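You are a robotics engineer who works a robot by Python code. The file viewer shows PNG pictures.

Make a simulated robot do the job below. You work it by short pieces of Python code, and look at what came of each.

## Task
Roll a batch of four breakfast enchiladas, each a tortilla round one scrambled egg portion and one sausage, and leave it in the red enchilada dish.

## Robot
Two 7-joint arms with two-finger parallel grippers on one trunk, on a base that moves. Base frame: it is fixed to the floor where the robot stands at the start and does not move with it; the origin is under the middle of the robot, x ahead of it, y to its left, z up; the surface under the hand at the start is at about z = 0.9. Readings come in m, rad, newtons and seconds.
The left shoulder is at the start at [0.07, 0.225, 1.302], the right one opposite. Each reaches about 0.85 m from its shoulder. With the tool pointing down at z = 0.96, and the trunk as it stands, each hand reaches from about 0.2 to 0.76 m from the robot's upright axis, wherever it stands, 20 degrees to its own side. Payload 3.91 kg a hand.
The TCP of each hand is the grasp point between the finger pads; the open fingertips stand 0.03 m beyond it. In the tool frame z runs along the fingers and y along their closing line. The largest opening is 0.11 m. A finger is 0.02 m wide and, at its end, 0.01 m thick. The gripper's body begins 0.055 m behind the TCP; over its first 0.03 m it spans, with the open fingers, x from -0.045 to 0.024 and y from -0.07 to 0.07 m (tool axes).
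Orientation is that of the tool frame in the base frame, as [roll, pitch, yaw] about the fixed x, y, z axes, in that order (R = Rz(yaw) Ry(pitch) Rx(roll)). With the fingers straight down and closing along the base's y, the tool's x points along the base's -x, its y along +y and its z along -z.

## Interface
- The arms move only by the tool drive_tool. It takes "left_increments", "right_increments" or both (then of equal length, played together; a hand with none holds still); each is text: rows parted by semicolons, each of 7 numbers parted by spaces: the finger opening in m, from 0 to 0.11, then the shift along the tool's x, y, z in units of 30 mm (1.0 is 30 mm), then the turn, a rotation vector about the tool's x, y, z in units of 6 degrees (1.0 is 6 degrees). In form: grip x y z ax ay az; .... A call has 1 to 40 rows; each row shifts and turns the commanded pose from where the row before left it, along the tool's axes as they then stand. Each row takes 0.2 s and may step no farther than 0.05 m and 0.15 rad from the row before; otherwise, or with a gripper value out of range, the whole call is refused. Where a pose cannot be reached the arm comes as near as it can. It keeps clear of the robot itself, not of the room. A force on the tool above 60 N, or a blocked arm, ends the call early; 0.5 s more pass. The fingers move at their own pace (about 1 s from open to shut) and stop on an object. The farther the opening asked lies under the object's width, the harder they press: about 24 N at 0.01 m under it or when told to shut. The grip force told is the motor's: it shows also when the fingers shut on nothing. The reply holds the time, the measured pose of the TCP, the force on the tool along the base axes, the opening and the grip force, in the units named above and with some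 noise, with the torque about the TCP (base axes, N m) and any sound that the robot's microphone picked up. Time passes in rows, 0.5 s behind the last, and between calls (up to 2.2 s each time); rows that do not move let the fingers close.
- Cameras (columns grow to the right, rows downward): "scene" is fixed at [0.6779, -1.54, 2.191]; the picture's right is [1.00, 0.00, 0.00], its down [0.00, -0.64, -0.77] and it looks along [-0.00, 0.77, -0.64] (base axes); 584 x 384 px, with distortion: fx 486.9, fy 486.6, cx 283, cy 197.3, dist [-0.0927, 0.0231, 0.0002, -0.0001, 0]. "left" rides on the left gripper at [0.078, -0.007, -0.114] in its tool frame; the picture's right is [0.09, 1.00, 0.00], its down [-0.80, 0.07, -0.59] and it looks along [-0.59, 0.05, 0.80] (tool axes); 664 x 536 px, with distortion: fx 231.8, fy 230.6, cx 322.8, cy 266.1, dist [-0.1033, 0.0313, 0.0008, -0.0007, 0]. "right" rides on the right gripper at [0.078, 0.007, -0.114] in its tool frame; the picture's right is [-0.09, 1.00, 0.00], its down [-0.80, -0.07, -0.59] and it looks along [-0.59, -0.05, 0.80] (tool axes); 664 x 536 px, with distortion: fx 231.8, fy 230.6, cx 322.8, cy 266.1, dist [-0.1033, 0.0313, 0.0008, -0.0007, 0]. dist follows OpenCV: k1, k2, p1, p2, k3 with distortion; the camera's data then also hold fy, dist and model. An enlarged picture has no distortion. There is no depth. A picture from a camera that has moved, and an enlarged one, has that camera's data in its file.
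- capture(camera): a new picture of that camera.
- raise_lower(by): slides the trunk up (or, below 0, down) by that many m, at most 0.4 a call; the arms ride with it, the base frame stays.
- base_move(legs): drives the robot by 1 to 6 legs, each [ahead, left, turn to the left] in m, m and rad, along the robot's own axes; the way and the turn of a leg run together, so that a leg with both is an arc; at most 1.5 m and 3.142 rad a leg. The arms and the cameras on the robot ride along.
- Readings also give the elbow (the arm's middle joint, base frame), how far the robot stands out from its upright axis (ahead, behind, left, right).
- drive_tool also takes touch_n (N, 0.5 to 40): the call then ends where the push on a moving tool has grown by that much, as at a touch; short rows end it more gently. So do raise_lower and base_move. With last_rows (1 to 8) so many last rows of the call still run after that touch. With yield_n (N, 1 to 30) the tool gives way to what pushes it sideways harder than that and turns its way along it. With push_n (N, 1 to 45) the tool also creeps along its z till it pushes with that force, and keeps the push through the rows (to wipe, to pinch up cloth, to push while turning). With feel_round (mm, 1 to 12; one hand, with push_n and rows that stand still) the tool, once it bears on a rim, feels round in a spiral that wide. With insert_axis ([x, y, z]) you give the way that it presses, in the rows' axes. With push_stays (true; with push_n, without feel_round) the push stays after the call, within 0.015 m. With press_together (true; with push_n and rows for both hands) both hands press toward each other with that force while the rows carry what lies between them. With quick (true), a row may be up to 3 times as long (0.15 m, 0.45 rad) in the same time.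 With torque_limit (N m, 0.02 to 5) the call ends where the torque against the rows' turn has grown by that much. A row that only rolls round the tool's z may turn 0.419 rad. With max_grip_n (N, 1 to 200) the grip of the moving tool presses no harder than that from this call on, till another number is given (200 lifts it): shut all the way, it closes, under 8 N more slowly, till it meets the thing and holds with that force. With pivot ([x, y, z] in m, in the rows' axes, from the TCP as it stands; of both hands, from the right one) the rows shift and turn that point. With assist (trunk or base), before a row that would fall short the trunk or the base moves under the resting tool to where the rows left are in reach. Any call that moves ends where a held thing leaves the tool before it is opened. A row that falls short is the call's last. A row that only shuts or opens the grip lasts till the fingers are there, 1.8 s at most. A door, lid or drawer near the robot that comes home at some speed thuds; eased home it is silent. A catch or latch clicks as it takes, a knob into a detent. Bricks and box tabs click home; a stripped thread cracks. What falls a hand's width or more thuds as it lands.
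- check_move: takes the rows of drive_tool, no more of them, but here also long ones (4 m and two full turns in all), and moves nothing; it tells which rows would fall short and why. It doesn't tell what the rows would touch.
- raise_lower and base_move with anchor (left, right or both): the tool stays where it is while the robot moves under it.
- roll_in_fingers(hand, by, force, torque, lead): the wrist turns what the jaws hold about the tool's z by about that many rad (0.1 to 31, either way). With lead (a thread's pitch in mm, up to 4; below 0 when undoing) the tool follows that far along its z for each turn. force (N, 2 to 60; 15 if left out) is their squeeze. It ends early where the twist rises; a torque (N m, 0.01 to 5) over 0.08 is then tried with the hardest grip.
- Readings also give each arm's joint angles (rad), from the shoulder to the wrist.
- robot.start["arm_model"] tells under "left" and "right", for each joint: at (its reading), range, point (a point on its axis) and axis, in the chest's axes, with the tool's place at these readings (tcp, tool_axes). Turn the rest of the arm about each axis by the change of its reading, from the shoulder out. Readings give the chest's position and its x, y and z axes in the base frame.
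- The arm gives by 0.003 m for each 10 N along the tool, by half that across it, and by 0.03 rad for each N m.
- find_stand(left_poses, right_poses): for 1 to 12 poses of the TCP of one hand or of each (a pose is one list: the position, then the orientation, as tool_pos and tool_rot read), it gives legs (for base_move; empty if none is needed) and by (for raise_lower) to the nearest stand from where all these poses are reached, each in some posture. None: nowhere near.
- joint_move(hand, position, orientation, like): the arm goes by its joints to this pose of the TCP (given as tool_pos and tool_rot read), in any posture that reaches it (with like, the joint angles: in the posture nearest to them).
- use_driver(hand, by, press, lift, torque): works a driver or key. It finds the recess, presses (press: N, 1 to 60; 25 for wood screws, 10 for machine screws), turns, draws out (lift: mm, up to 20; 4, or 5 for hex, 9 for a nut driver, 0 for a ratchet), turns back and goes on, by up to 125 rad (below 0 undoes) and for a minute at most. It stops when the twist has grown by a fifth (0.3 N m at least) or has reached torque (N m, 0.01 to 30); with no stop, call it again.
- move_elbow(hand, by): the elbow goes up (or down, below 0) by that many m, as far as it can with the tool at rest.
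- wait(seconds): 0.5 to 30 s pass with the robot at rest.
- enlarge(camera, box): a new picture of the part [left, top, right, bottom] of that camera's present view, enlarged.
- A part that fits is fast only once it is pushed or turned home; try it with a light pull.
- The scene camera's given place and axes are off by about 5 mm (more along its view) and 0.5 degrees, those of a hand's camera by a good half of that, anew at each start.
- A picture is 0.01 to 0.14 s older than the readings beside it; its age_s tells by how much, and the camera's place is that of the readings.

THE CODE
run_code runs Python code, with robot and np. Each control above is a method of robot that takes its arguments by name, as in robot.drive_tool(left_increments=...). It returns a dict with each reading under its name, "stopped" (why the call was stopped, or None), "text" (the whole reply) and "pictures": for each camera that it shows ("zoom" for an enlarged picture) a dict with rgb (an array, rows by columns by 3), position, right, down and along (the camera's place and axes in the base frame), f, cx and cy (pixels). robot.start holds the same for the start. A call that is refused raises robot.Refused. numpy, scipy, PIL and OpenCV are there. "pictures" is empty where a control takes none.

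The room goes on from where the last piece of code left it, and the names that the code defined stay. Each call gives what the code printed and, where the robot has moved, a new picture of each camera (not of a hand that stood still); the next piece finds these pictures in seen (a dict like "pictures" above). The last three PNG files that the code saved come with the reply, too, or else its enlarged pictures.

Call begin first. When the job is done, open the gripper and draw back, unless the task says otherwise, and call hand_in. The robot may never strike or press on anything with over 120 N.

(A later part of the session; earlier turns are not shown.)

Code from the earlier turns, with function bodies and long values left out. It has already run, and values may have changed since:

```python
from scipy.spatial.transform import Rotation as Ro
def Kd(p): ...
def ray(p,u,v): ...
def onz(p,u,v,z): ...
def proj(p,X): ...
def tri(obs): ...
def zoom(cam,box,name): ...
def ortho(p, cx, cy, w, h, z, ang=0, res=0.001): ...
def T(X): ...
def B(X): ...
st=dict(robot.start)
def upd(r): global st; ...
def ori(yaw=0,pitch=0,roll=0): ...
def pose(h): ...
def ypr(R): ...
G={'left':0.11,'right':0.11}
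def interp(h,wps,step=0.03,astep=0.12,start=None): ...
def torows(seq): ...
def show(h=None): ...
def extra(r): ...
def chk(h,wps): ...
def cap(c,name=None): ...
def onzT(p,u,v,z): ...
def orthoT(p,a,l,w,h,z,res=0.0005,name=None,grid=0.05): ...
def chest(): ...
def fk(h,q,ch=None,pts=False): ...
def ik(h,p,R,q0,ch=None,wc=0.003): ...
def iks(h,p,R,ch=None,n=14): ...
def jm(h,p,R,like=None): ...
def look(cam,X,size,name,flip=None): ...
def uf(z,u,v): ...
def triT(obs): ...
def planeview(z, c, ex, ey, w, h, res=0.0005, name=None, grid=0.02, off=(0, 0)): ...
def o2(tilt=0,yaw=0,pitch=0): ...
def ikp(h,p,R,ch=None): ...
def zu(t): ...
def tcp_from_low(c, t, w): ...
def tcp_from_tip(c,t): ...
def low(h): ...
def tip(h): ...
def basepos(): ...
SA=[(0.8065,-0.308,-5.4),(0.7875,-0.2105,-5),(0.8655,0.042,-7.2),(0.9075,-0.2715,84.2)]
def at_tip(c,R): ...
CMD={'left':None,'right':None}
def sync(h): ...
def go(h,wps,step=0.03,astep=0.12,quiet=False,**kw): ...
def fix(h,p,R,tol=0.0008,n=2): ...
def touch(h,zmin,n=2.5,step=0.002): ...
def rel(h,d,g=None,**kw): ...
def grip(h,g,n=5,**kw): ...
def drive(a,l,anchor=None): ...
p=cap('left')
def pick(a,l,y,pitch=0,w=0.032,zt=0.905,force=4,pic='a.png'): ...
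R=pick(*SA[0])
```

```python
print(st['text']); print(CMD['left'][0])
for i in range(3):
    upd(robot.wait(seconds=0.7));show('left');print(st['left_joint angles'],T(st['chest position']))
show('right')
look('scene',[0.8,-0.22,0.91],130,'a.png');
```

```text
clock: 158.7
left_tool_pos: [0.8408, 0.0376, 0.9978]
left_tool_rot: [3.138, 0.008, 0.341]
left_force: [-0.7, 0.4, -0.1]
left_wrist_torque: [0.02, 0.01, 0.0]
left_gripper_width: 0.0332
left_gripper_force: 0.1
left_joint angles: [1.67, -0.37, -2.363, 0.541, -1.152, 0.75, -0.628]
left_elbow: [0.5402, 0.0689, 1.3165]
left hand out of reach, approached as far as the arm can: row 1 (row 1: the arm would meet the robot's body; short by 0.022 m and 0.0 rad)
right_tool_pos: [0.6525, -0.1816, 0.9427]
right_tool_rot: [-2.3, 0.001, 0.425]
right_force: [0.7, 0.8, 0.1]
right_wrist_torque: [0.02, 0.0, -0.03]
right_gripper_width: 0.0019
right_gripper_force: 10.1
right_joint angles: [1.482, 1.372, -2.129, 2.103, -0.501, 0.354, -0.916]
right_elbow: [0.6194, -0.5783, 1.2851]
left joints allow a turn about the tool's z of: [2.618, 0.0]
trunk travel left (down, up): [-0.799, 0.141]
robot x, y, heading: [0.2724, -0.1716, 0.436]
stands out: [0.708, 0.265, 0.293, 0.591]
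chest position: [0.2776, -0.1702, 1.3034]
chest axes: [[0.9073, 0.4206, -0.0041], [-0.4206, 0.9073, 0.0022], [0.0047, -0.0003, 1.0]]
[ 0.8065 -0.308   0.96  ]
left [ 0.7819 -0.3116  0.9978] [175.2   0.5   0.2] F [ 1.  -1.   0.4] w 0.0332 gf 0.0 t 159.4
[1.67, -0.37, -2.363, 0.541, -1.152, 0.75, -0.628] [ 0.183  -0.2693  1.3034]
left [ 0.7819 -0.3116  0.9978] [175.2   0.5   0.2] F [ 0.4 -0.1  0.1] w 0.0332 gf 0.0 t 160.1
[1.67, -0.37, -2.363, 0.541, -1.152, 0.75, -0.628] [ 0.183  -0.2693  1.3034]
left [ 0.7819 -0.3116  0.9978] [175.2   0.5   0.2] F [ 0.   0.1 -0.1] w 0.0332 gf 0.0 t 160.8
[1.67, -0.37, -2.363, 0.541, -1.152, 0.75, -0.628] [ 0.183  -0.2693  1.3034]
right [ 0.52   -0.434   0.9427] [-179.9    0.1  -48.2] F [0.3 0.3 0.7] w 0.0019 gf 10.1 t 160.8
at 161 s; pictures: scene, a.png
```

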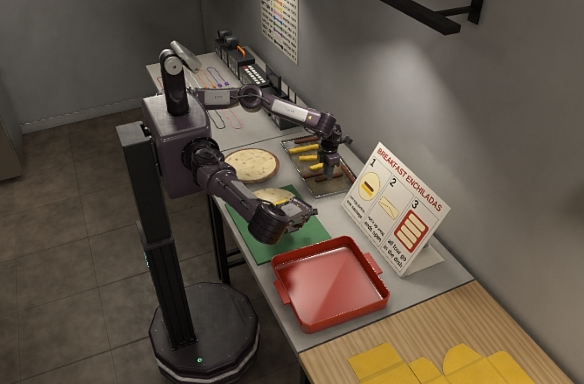

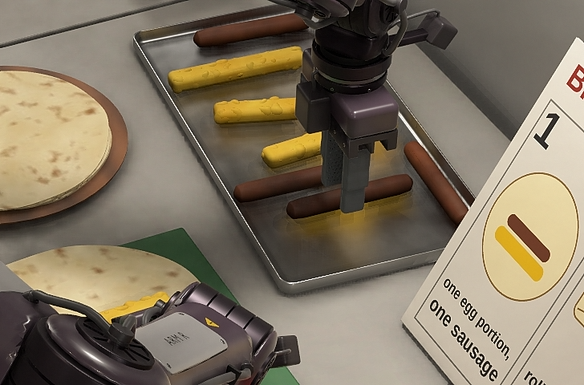

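```python
STD=set(robot.start.keys())|{'left_force (mean)'}
LOG=[]
def upd(r):
    for k,v in r.items():
        if k!='pictures': st[k]=v
    LOG.append(r['text']); return r
def extra(r):
    return [l for l in r['text'].split('\n') if l.split(':')[0] not in STD and not l.startswith('at ')]
class Short(Exception): pass
def go(h,wps,step=0.03,astep=0.12,quiet=False,check=True,**kw):
    if CMD[h] is None: sync(h)
    seq=interp(h,wps,step,astep,CMD[h]); rows=torows(seq); bad=False
    moving=max(np.linalg.norm(s[0]-seq[0][0])+0.2*Ro.from_matrix(s[1].T@seq[0][1]).magnitude() for s in seq)
    for i in range(0,len(rows),40):
        txt=';'.join(rows[i:i+40])
        if check and moving>0.004:
            c=robot.check_move(**{h+'_increments':txt})['text']
            if 'every row is in reach' not in c:
                CMD[h]=seq[i][:2]; raise Short(c)
        r=upd(robot.drive_tool(**{h+'_increments':txt},**kw))
        G[h]=seq[min(i+40,len(rows))][2]
        e=[x for x in extra(r) if 'mean' not in x]
        if any('out of reach' in x or 'short' in x for x in e):
            CMD[h]=None; show(h); raise Short(str(e))
        if r['stopped']:
            bad=True; s=str(r['stopped'])
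            if 'as much as was asked' in s: print('touch:',s[:18],[x for x in e if 'stopped' not in x])
            else:
                CMD[h]=None; show(h); raise Short(s+str(e))
            break
        elif e: print(e)
    CMD[h]=None if (bad or 'push_n' in kw) else seq[-1][:2]
    if not quiet: show(h)
    return r
def fix(h,p,R,tol=0.0008,n=2):
    p=np.array(p,float)
    go(h,[(p,R)],quiet=True)
    for i in range(n):
        upd(robot.wait(seconds=0.5)); pp,RR=pose(h)
        if np.linalg.norm(pp-p)>0.008: raise Short('far off %s'%pp)
        if np.linalg.norm(pp-p)<tol and Ro.from_matrix(RR.T@R).magnitude()<0.008: break
        CMD[h]=(pp,RR); go(h,[(p,R)],quiet=True)
CMD['left']=None
sync('left')
# does the commanded pose sit where the hand is? small step back and up
r=upd(robot.drive_tool(left_increments='0.036 -0.5 0 -0.5 0 0 0'));print(extra(r));show('left')
```

```text
["left joints allow a turn about the tool's z of: [2.793, -3.84]"]
left [ 0.7656 -0.3109  1.0148] [175.1   0.3   0.1] F [ 0.2  0.1 -0.9] w 0.0358 gf 0.0 t 162.2
at 162 s; pictures: scene, left
```

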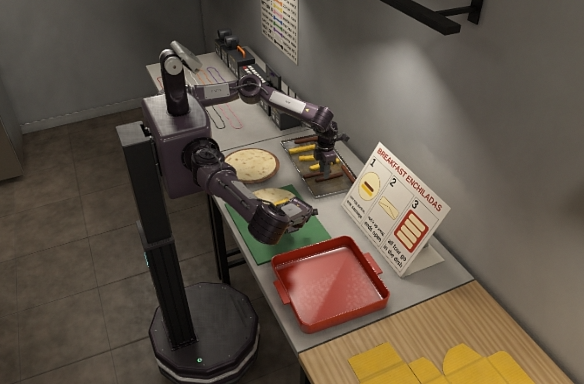

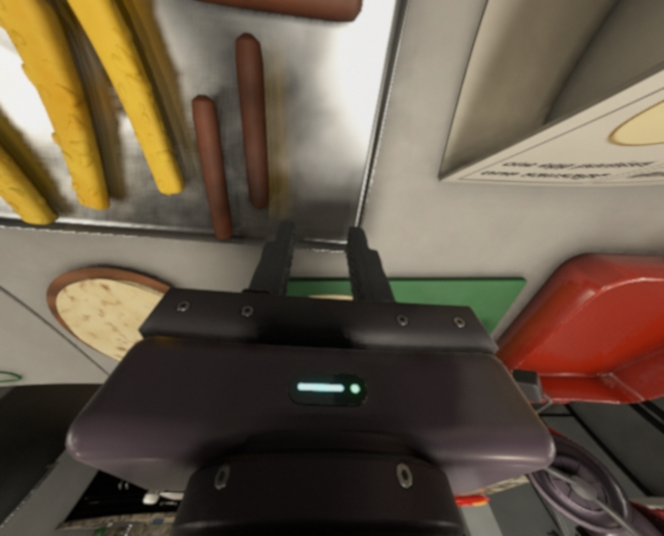

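```python
_extra=extra
def extra(r): return [l for l in _extra(r) if 'joints allow a turn' not in l]
CMD['left']=None
def Rp(y,pitch): return Ro.from_euler('z',y,degrees=True).as_matrix()@o2(0,0,pitch)
def pick(a,l,y,pitch=12,w=0.032,pic='a.png'):
    R=Rp(y,pitch)
    go('left',[(at_tip([a,l,0.985],R),R,w),(at_tip([a,l,0.935],R),R)],quiet=True)
    fix('left',at_tip([a,l,0.93],R),R,n=1);show('left');print(st['left_joint angles'])
    p=cap('left');orthoT(p,a,l,0.2,0.2,0.912,0.0003,pic,grid=0.02)
    return R
R=pick(0.821,-0.2535,-3.5)
```

```text
left [ 0.8147 -0.2545  0.9604] [176.6 -12.1   0. ] F [-0.1  0.3 -0.3] w 0.0328 gf 0.1 t 168.6
[1.66, -0.073, -2.183, 0.883, -0.995, 0.271, -0.562]
at 169 s; pictures: scene, left, a.png
```

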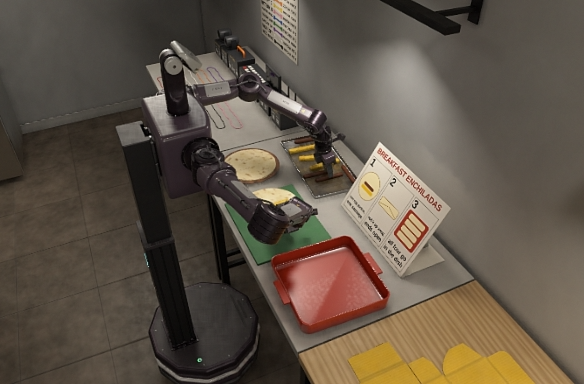

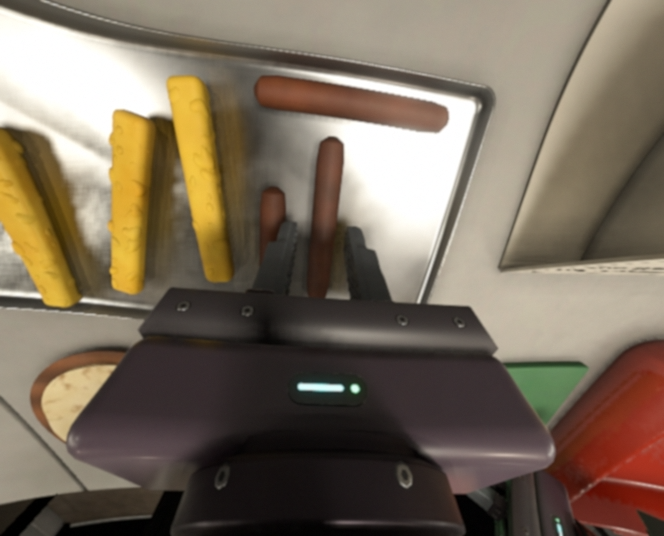

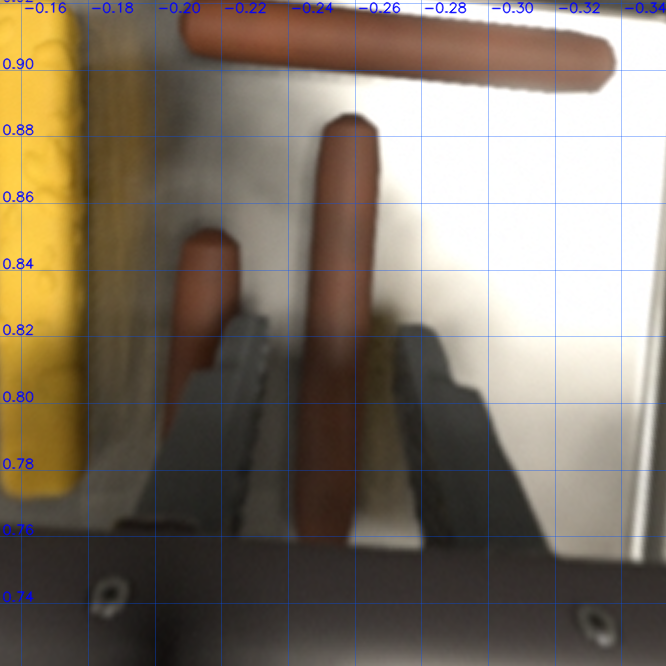

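```python
go('left',[(at_tip([0.822,-0.2545,0.906],R),R)],step=0.003,touch_n=3)
zt=tip('left')[2];print(zt)
grip('left',0.0,8,max_grip_n=5)
rel('left',[0,0,0.07],step=0.01)
R=Rp(0,12)
go('left',[(at_tip([0.524,-0.365,0.98],R),R),(at_tip([0.524,-0.373,0.95],R),R)],step=0.02)
fix('left',at_tip([0.524,-0.373,0.94],R),R,n=1);show('left')
p=cap('left');orthoT(p,0.53,-0.33,0.3,0.28,0.925,0.0004,'a.png',grid=0.02);
look('right',[0.524,-0.37,0.925],260,'b.png');
```

```text
left [ 0.819  -0.2539  0.9382] [176.6 -12.1   0. ] F [ 0.8 -0.4 -0.5] w 0.0328 gf 0.0 t 170.8
0.9088716439763845
left [ 0.8189 -0.2536  0.938 ] [176.6 -12.3   0. ] F [ 0.9 -0.1  1.6] w 0.0187 gf 5.8 t 174.0
left [ 0.8177 -0.254   1.0077] [176.6 -12.3  -0.1] F [ 0.5 -0.4  0.2] w 0.0187 gf 5.7 t 175.9
left [ 0.5207 -0.3709  0.9806] [179.7 -11.7  -0.1] F [ 0.1  0.3 -0.1] w 0.0187 gf 5.6 t 180.0
left [ 0.5183 -0.3735  0.968 ] [179.7 -12.3   0. ] F [-0.3 -1.5 -0.6] w 0.0187 gf 5.7 t 182.2
at 182 s; pictures: scene, left, a.png, b.png
```

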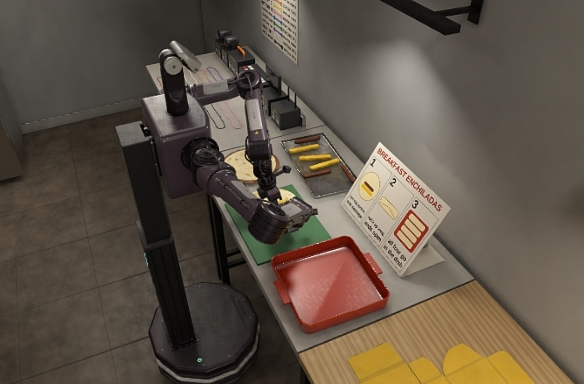

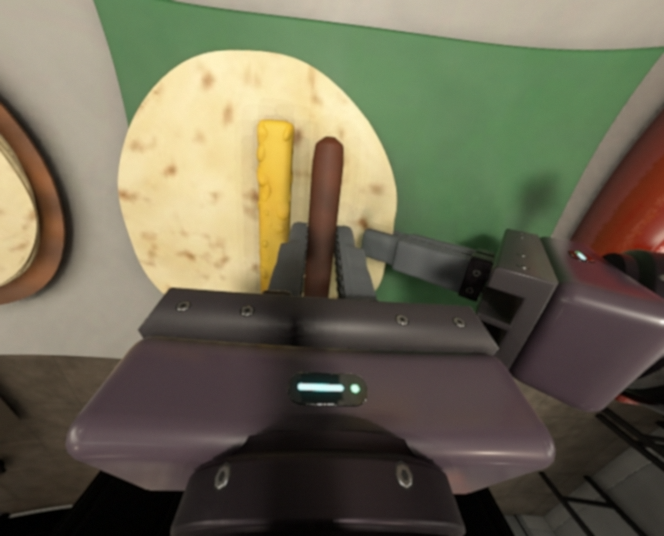

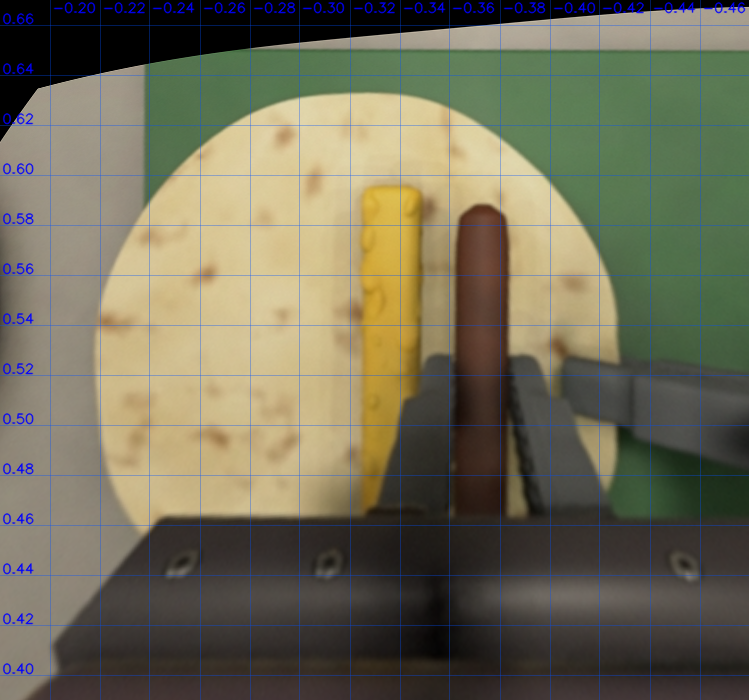

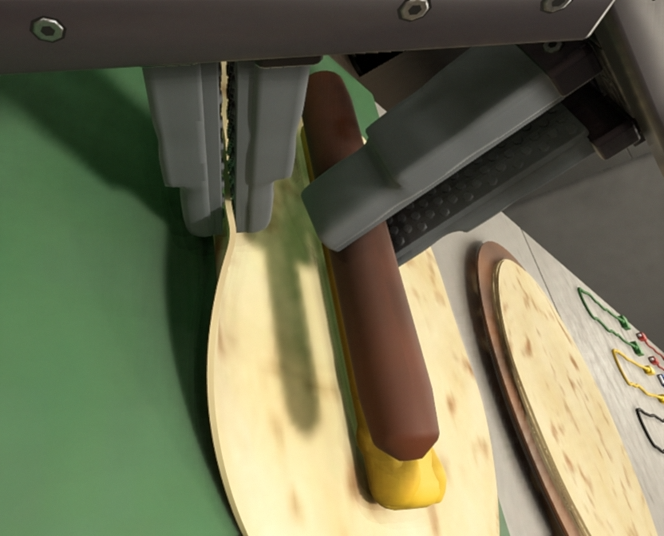

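```python
go('left',[(at_tip([0.524,-0.373,0.9205],R),R)],step=0.002,touch_n=3)
grip('left',0.0235,4)
rel('left',[0,0,0.03],step=0.004)
go('left',[([0.52,-0.30,1.04],R)],step=0.02)
p=cap('left');orthoT(p,0.53,-0.33,0.3,0.28,0.922,0.0004,'a.png',grid=0.02);
look('right',[0.524,-0.37,0.925],260,'b.png');
```

```text
left [ 0.5191 -0.3744  0.9498] [179.7 -12.3   0. ] F [ 0.2 -0.2 -0.4] w 0.0187 gf 5.6 t 184.5
left [ 0.5198 -0.3742  0.9502] [179.7 -12.3   0. ] F [-0.1  0.3  0.3] w 0.0236 gf 0.0 t 185.9
left [ 0.5207 -0.3737  0.9797] [179.7 -12.3   0. ] F [ 0.3 -0.7  0. ] w 0.0236 gf 0.0 t 188.0
left [ 0.5202 -0.301   1.041 ] [179.7 -12.3   0. ] F [-0.4  0.2 -0.1] w 0.0236 gf 0.1 t 189.5
at 190 s; pictures: scene, left, a.png, b.png
```

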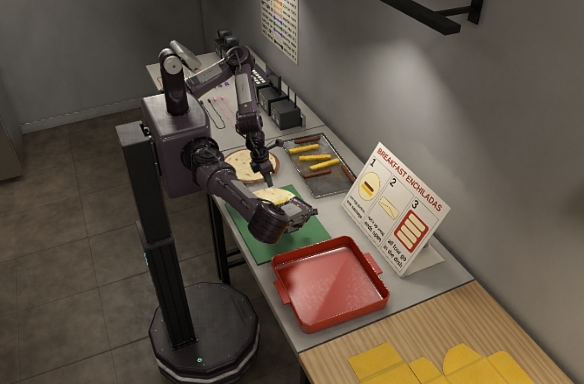

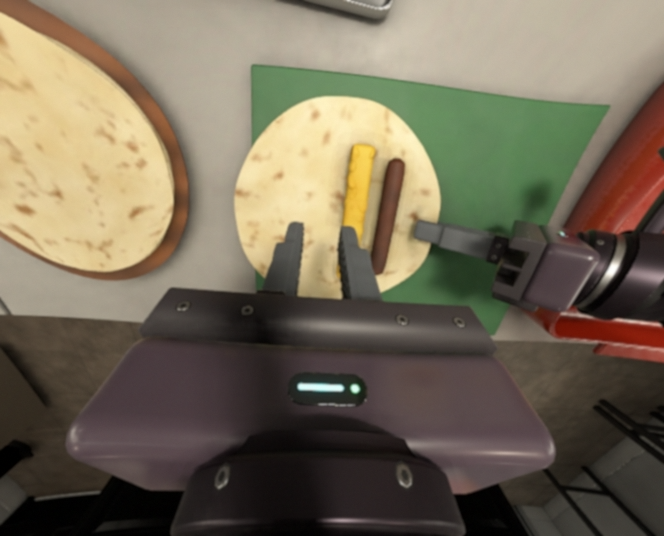

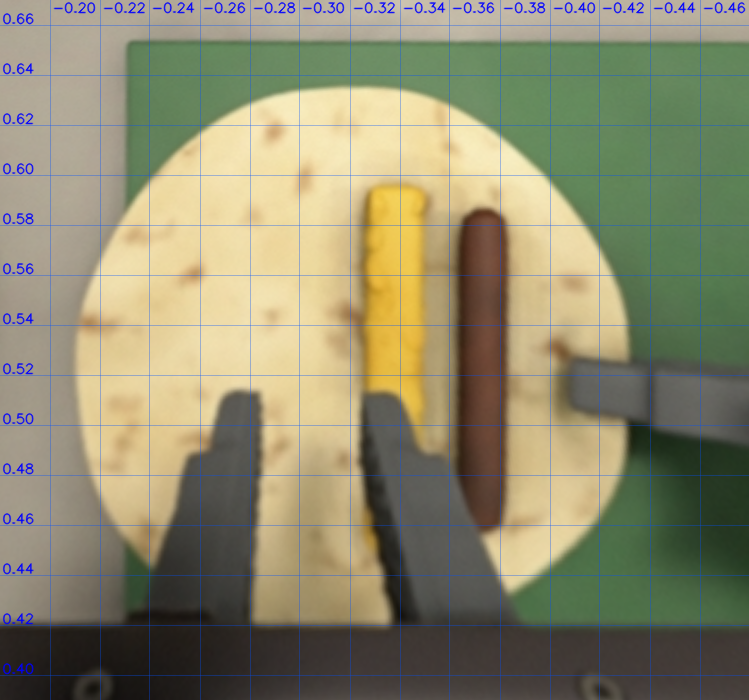

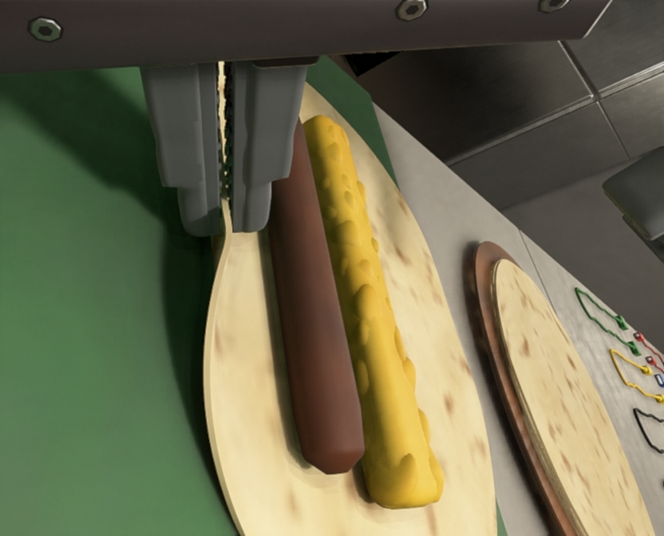

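```python
go('left',[([0.58,-0.04,1.03],o2(-20,0,0),0.06)])
def invol(cl,L,phi,r=0.0104,cz=0.923,sgn=-1):
    f=np.radians(phi); tp=np.array([cl+sgn*r*np.sin(f),cz-r*np.cos(f)]); d=np.array([sgn*np.cos(f),np.sin(f)])
    return tp+d*(L-r*f)
def foldwp(phis,a=0.52,cl=-0.3607,L=0.0545,tmin=-40):
    wp=[]
    for f in phis:
        l,z=invol(cl,L,f); t=float(np.clip(np.interp(f,[0,20,60,150,180],[48,48,25,-35,-40]),tmin,60))
        wp.append((tcp_from_tip([a,l,z],t),o2(t)))
    return wp
for f in [15,30,60,90,120,150,165]: print(f,invol(-0.3607,0.0545,f))
chk('right',foldwp([20,40,60,80,100,120,140,160]))
go('right',foldwp([20,35,50,65,80,95]),step=0.004,astep=0.05)
look('right',[0.524,-0.36,0.93],260,'a.png');look('left',[0.524,-0.36,0.93],170,'b.png',flip=False);
```

```text
left [ 0.5809 -0.0393  1.0302] [179.7   0.   19.9] F [ 0.2  0.2 -0.5] w 0.0599 gf 0.1 t 192.0
15 [-0.4134  0.9264]
30 [-0.4084  0.9385]
60 [-0.3915  0.9556]
90 [-0.3711  0.9612]
120 [-0.3533  0.9565]
150 [-0.3423  0.9456]
165 [-0.3397  0.9394]
every row is in reach
right [ 0.5193 -0.365   0.9907] [180.   -0.2  -1.5] F [-0.4 -0.2 -0.3] w 0.0019 gf 9.5 t 197.7
at 198 s; pictures: scene, right, left, a.png, b.png
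```

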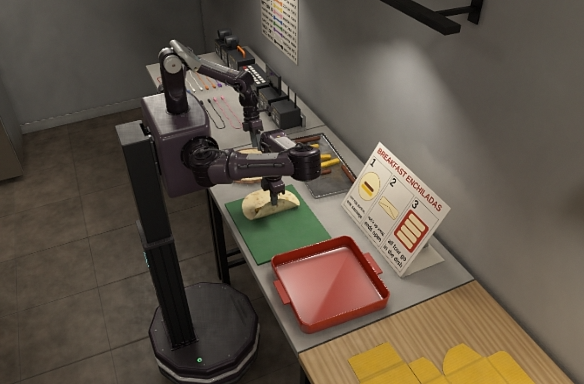

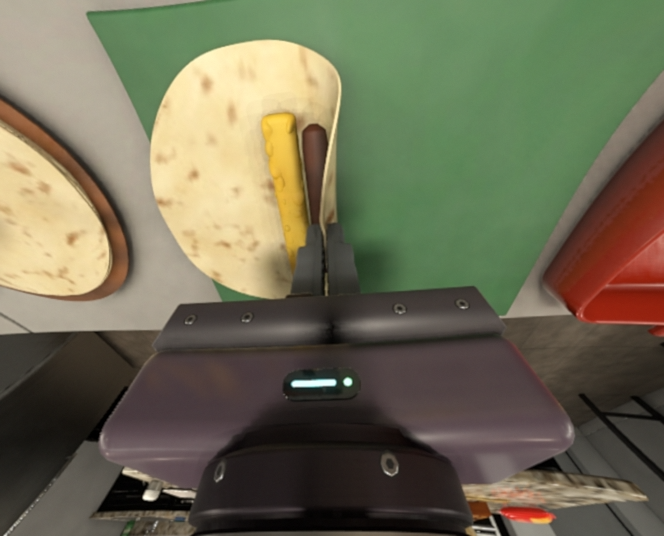

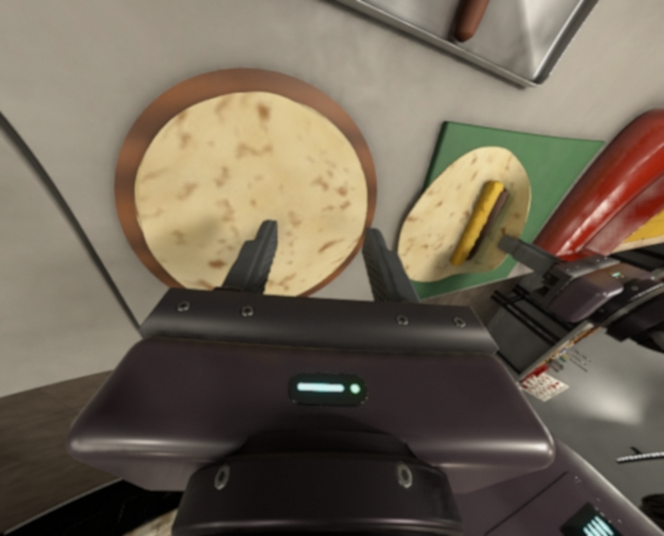

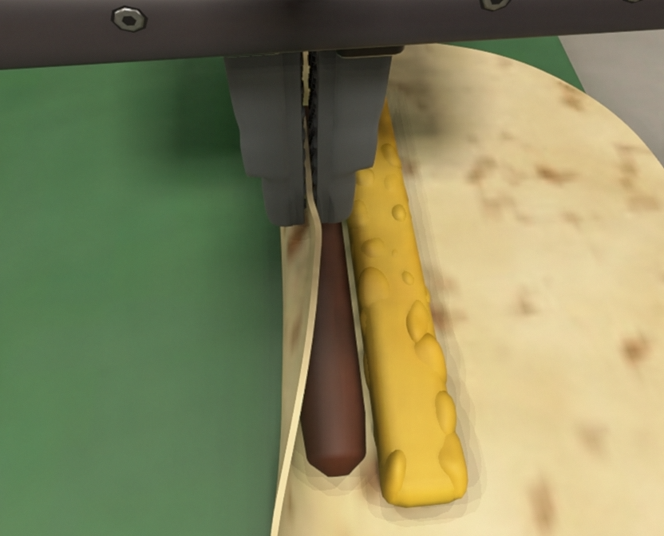

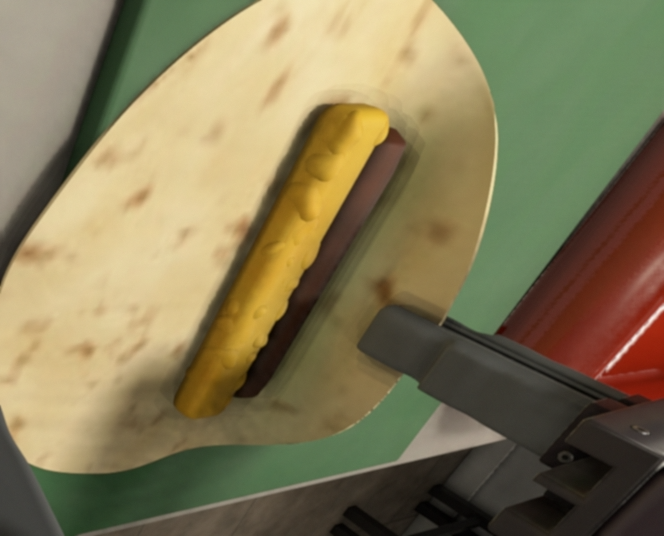

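```python
go('right',foldwp([110,125,140,152,162]),step=0.003,astep=0.05)
print(tip('right'))
look('right',[0.524,-0.35,0.93],300,'a.png');look('left',[0.524,-0.34,0.93],200,'b.png',flip=False);look('scene',[0.524,-0.34,0.93],90,'c.png');
```

```text
right [ 0.5193 -0.318   0.966 ] [179.8  -0.   36.9] F [ 0.4 -0.2  1.3] w 0.0019 gf 10.3 t 202.5
[ 0.5192 -0.336   0.942 ]
at 203 s; pictures: scene, right, a.png, b.png, c.png
```

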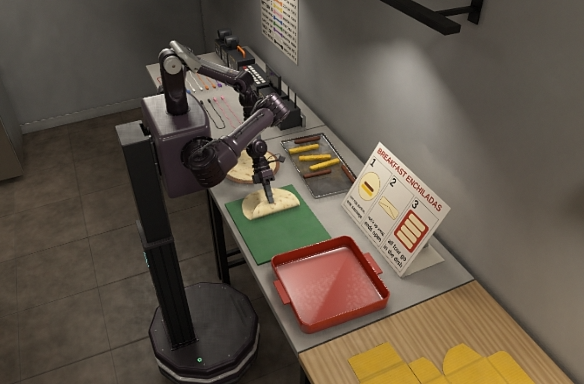

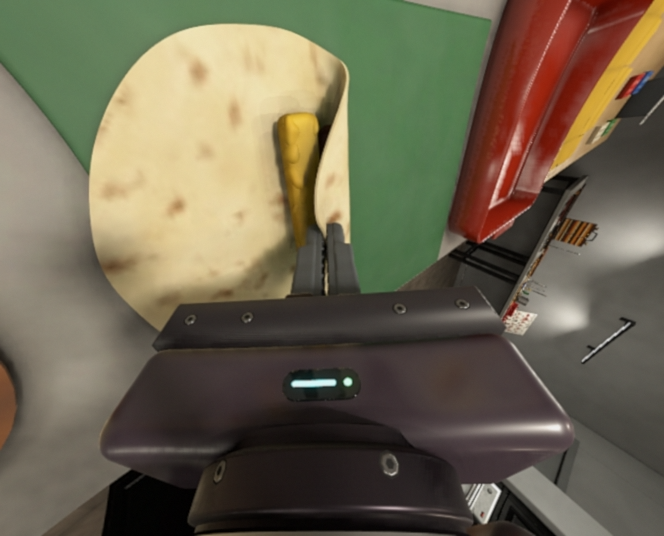

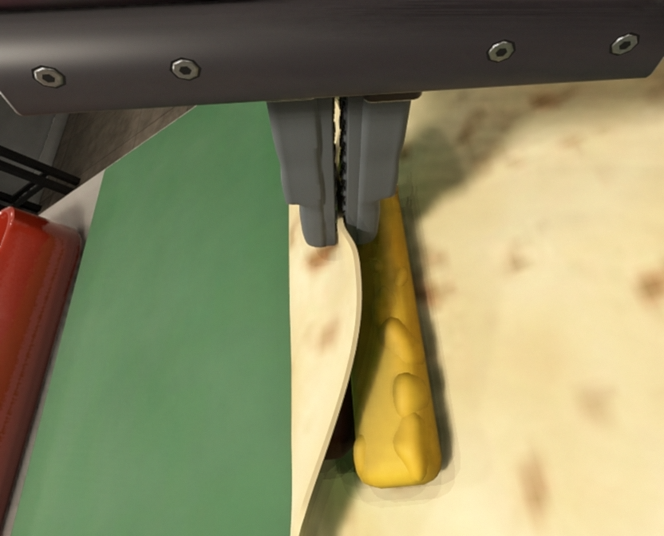

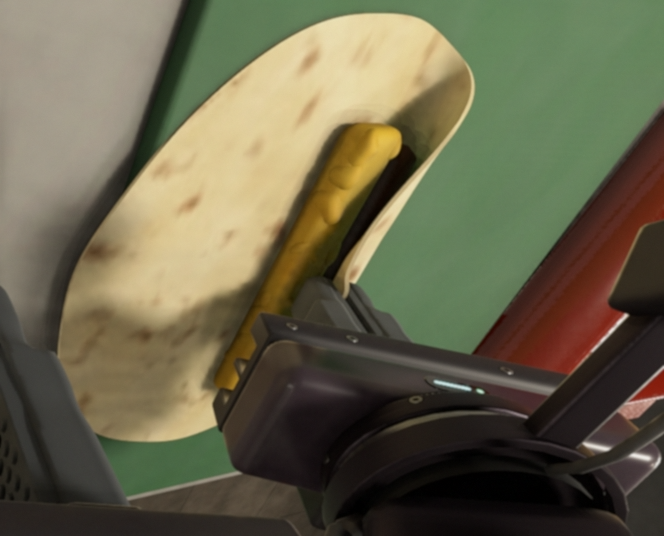

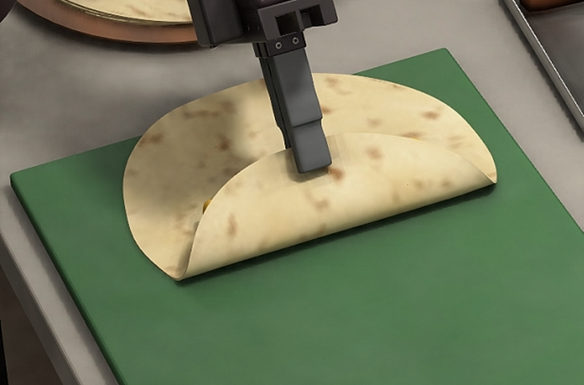

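```python
p=cap('right');orthoT(p,0.53,-0.30,0.3,0.28,0.9135,0.0004,'a.png',grid=0.02)
t=-37;z,u=zu(t);c=tip('right')
# keep the lower finger where it is while opening
go('right',[(tcp_from_low(c,t,w),o2(t),w) for w in [0.006,0.012,0.018]]+[(None,None,0.018,4)])
look('right',[0.524,-0.34,0.94],200,'b.png');look('scene',[0.524,-0.34,0.93],90,'c.png');
```

```text
right [ 0.5208 -0.3238  0.9708] [179.9   0.2  37. ] F [-0.1  0.4 -0.4] w 0.0178 gf 0.1 t 204.8
at 205 s; pictures: scene, right, a.png, b.png, c.png
```

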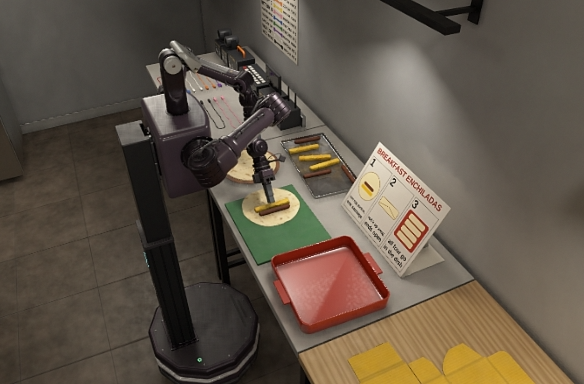

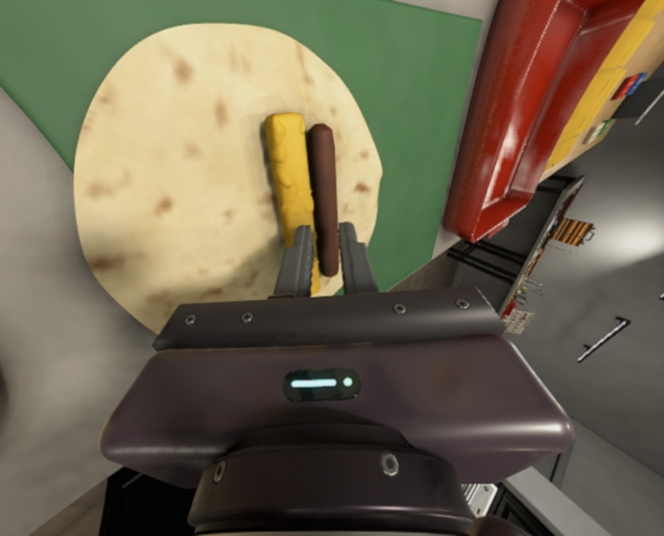

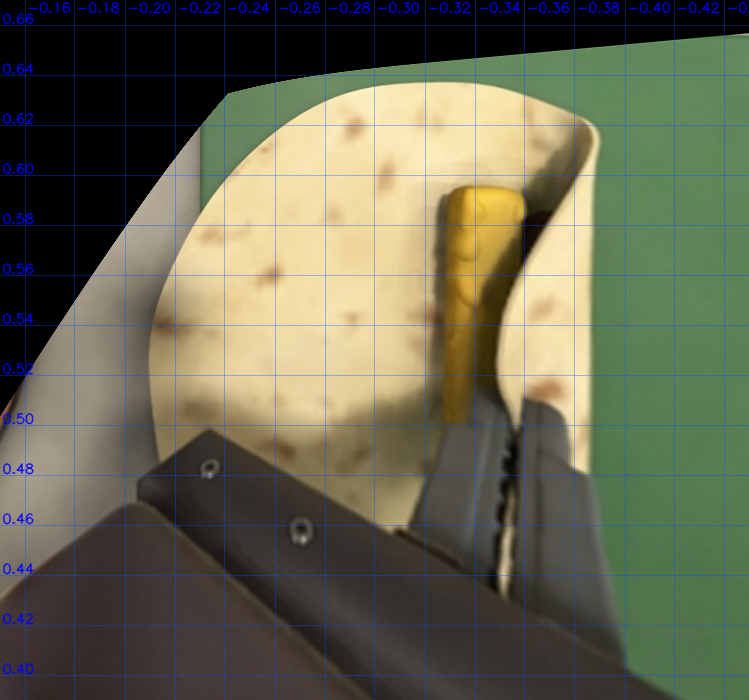

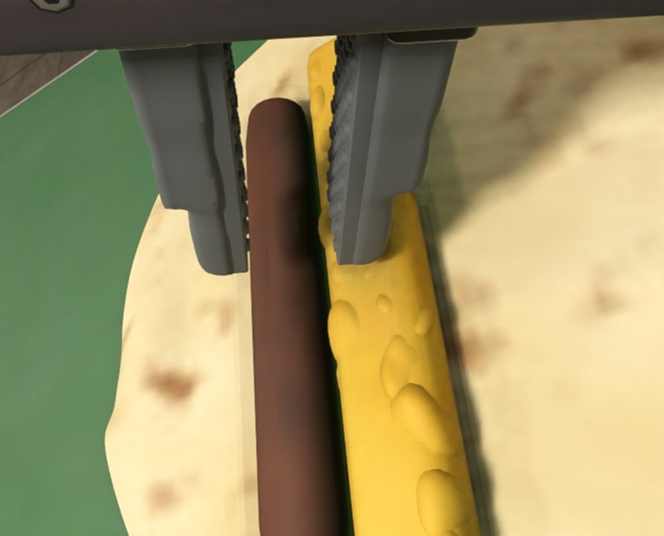

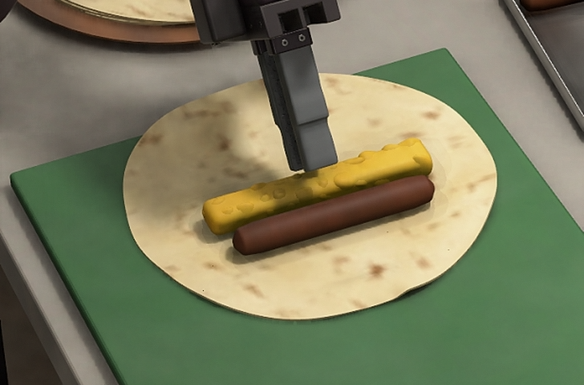

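```python
rel('right',[0,0,0.03],step=0.01)
go('right',[(tcp_from_low([0.522,-0.45,0.96],10,0.04),o2(10),0.04)],step=0.02)
fix('right',tcp_from_low([0.522,-0.448,0.925],10,0.04),o2(10),n=1);print(low('right'))
p=cap('right');orthoT(p,0.53,-0.38,0.24,0.24,0.9135,0.0003,'a.png',grid=0.02)
look('right',[0.53,-0.435,0.913],170,'b.png');
```

```text
right [ 0.5186 -0.324   1.0011] [179.9   0.1  37. ] F [-0.3  0.1  0.3] w 0.0178 gf 0.1 t 205.8
right [ 0.5234 -0.4346  0.9915] [179.8   0.2 -10.2] F [-0.4  0.7  0.5] w 0.0399 gf 0.1 t 207.7
[ 0.5224 -0.4487  0.9251]
at 210 s; pictures: scene, right, a.png, b.png
```

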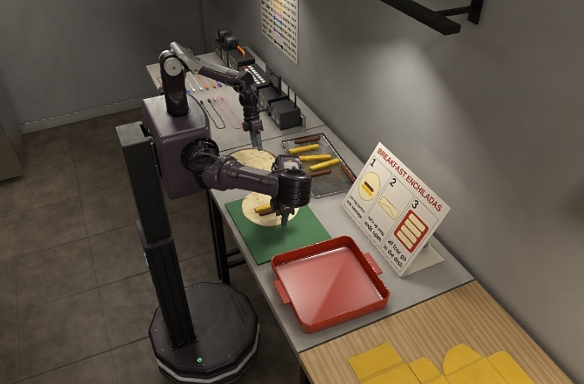

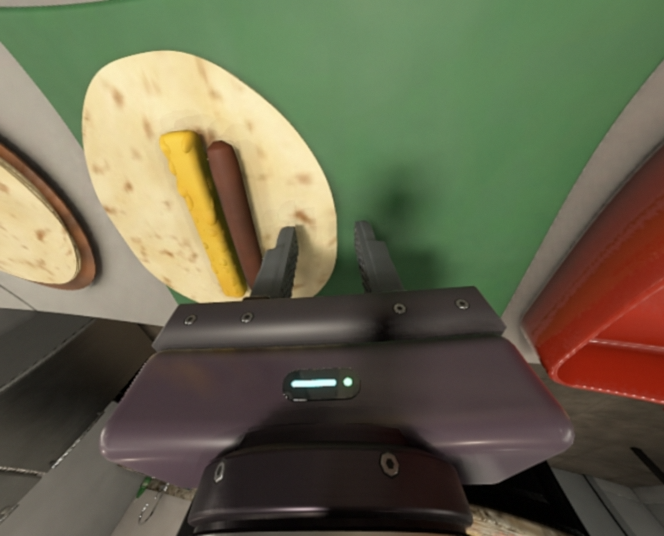

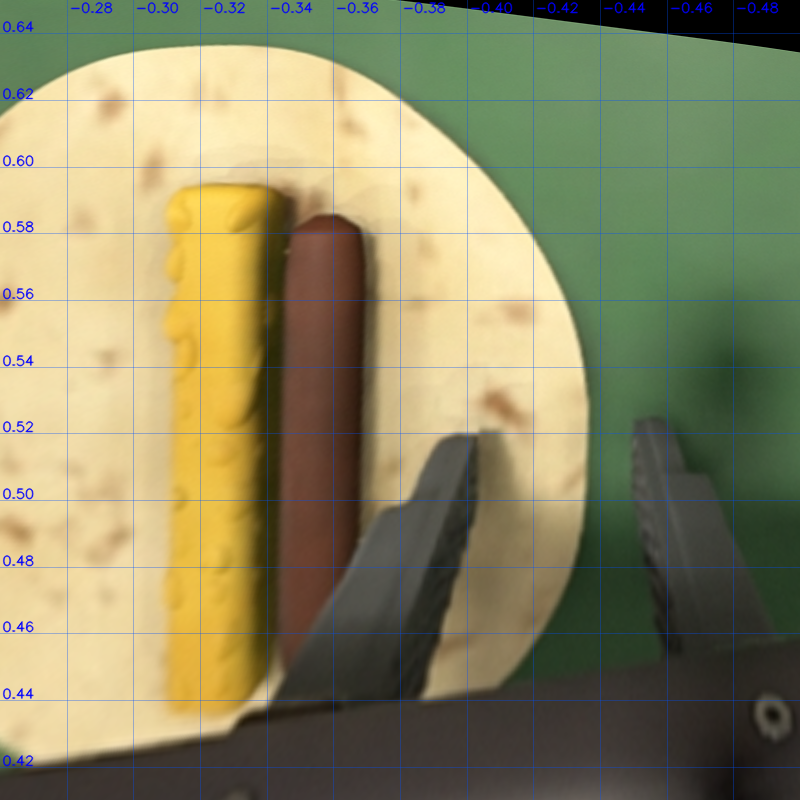

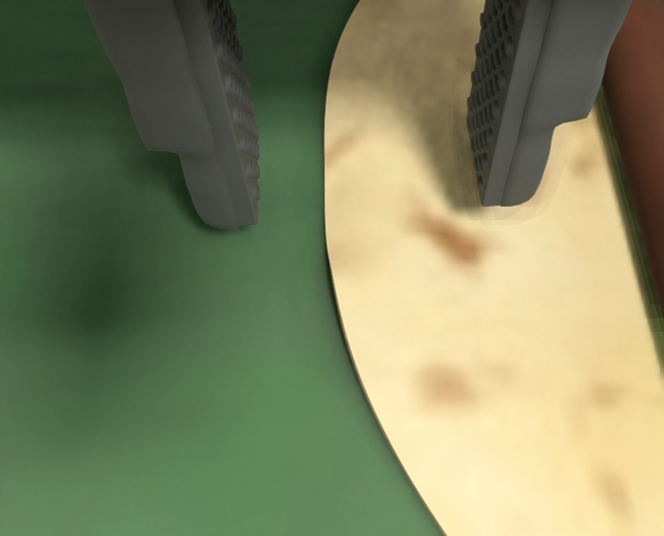

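```python
go('right',[(tcp_from_low([0.522,-0.441,0.917],8,0.04),o2(8))],step=0.005)
touch('right',0.935,2,0.001);print(low('right'))
rel('right',[0,0.006,0.0003],step=0.001);print(low('right'))
rel('right',[0,0.004,0.002],step=0.001);print(low('right'))
look('right',[0.53,-0.43,0.915],170,'a.png')
rel('right',[0,0.004,0.005],step=0.001);print(low('right'))
look('right',[0.53,-0.43,0.915],170,'b.png');look('scene',[0.524,-0.41,0.92],80,'c.png');
```

```text
right [ 0.5218 -0.4241  0.9498] [-179.7   -0.    -7.9] F [-0.1  0.3 -0.2] w 0.0399 gf 0.0 t 211.4
touch: stopped in row 5 ( []
right [ 0.5207 -0.4249  0.9467] [-179.7   -0.    -7.9] F [ 0.4  0.1 -0.5] w 0.0399 gf 0.1 t 213.4
[ 0.5208 -0.4406  0.9142]
right [ 0.5206 -0.4185  0.9466] [-179.7   -0.    -7.9] F [ 0.3 -0.9  0.8] w 0.0399 gf 0.0 t 215.1
[ 0.5207 -0.4341  0.9141]
right [ 0.5211 -0.4155  0.9484] [-179.7   -0.    -7.9] F [ 0.8 -0.2 -0.2] w 0.0399 gf 0.0 t 216.3
[ 0.5212 -0.4311  0.9159]
right [ 0.5194 -0.4105  0.9528] [-179.6    0.    -7.9] F [-0.8 -0.2 -0.3] w 0.0399 gf 0.2 t 218.1
[ 0.5195 -0.4262  0.9203]
at 218 s; pictures: scene, right, a.png, b.png, c.png
```

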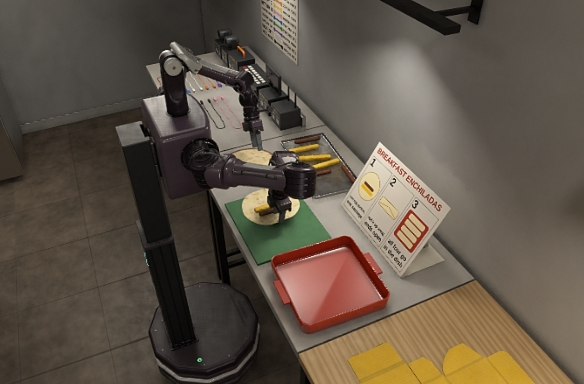

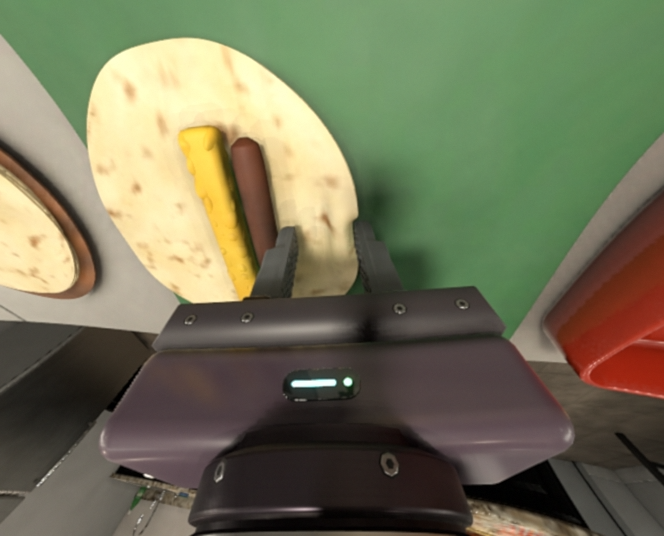

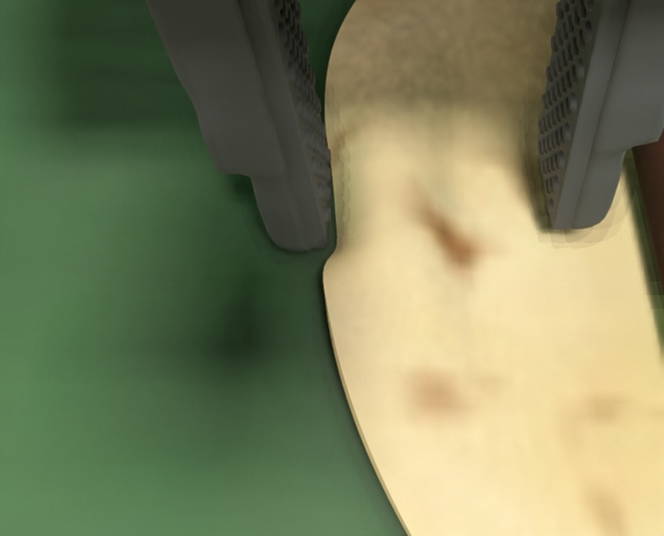

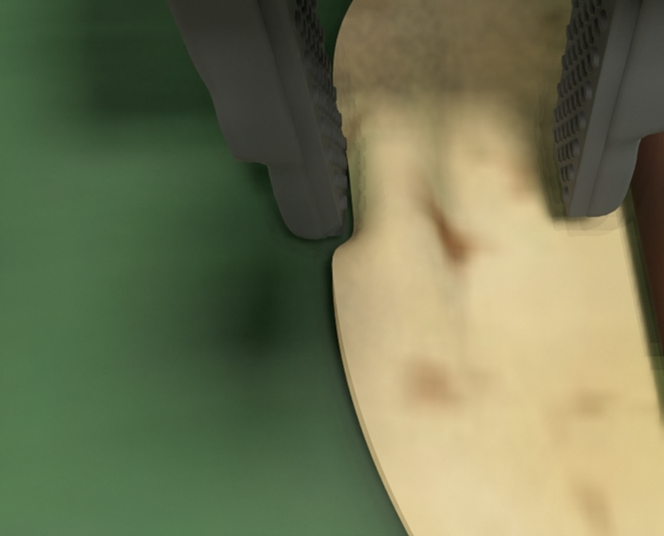

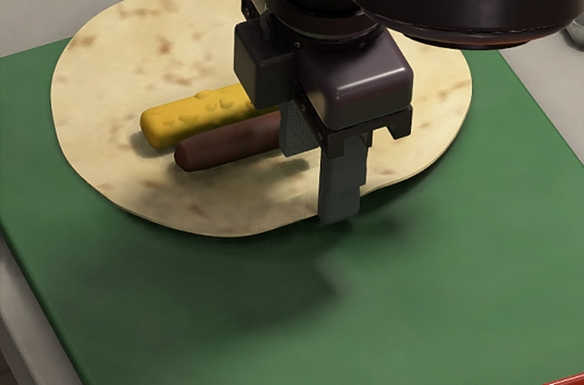

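```python
wp=[(tcp_from_low([0.521,l,z],t,0.04),o2(t)) for l,z,t in [(-0.425,0.923,15),(-0.423,0.926,25),(-0.421,0.928,35),(-0.420,0.930,45),(-0.419,0.931,55),(-0.418,0.932,62)]]
go('right',wp,step=0.003,astep=0.05);print(low('right'))
look('right',[0.53,-0.42,0.93],200,'b.png');look('left',[0.524,-0.41,0.92],110,'c.png',flip=False);
```

```text
right [ 0.5196 -0.4347  0.962 ] [180.   -0.3 -61.8] F [ 0.4 -0.1 -0.5] w 0.0399 gf 0.1 t 223.5
[ 0.5197 -0.4176  0.9302]
at 224 s; pictures: scene, right, b.png, c.png
```

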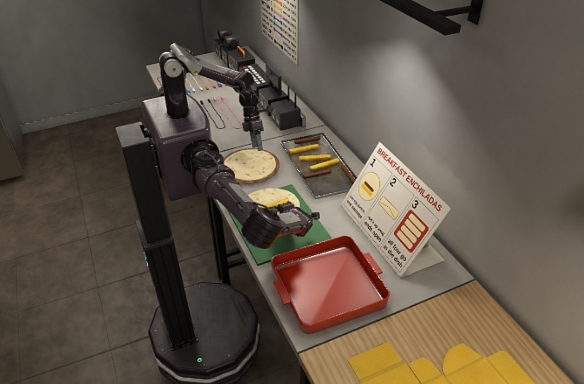

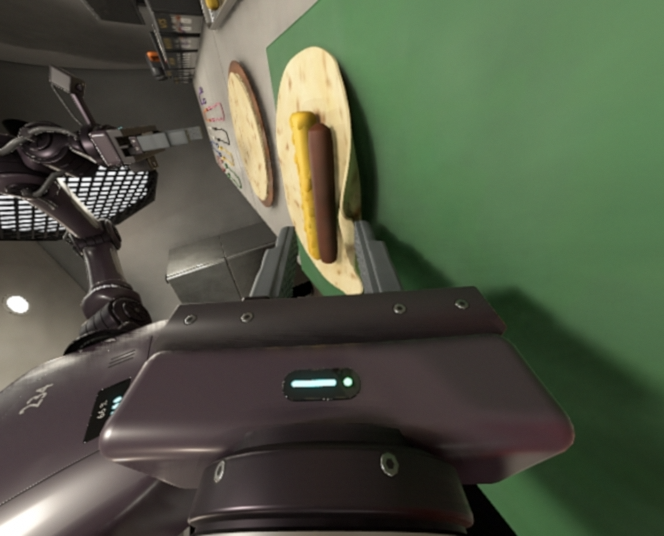

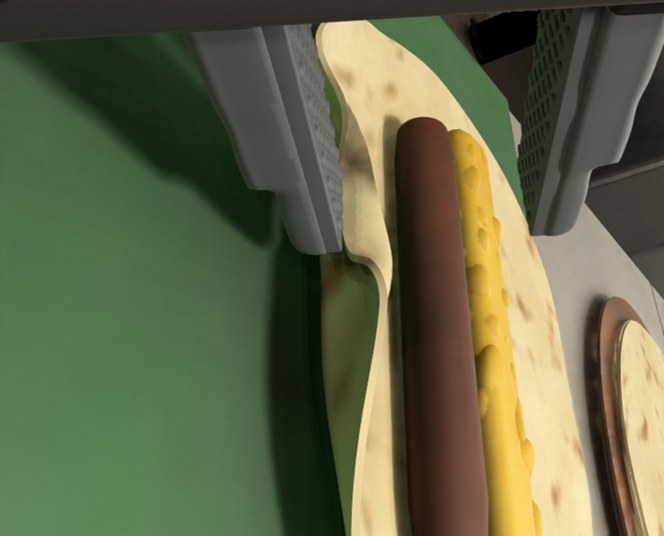

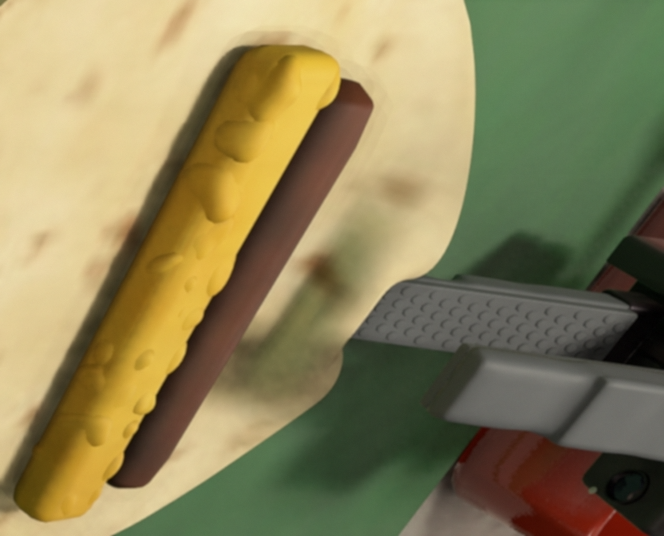

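```python
look('right',[0.53,-0.418,0.932],110,'a.png')
go('left',[([0.60,-0.22,1.04],o2(-15,0,-15),0.11)])
look('left',[0.524,-0.415,0.93],110,'b.png',flip=False);
```

```text
left [ 0.5996 -0.2206  1.0392] [180.   14.6  14.7] F [ 0.4  0.9 -0.6] w 0.1101 gf 0.0 t 225.9
at 226 s; pictures: scene, left, a.png, b.png
```

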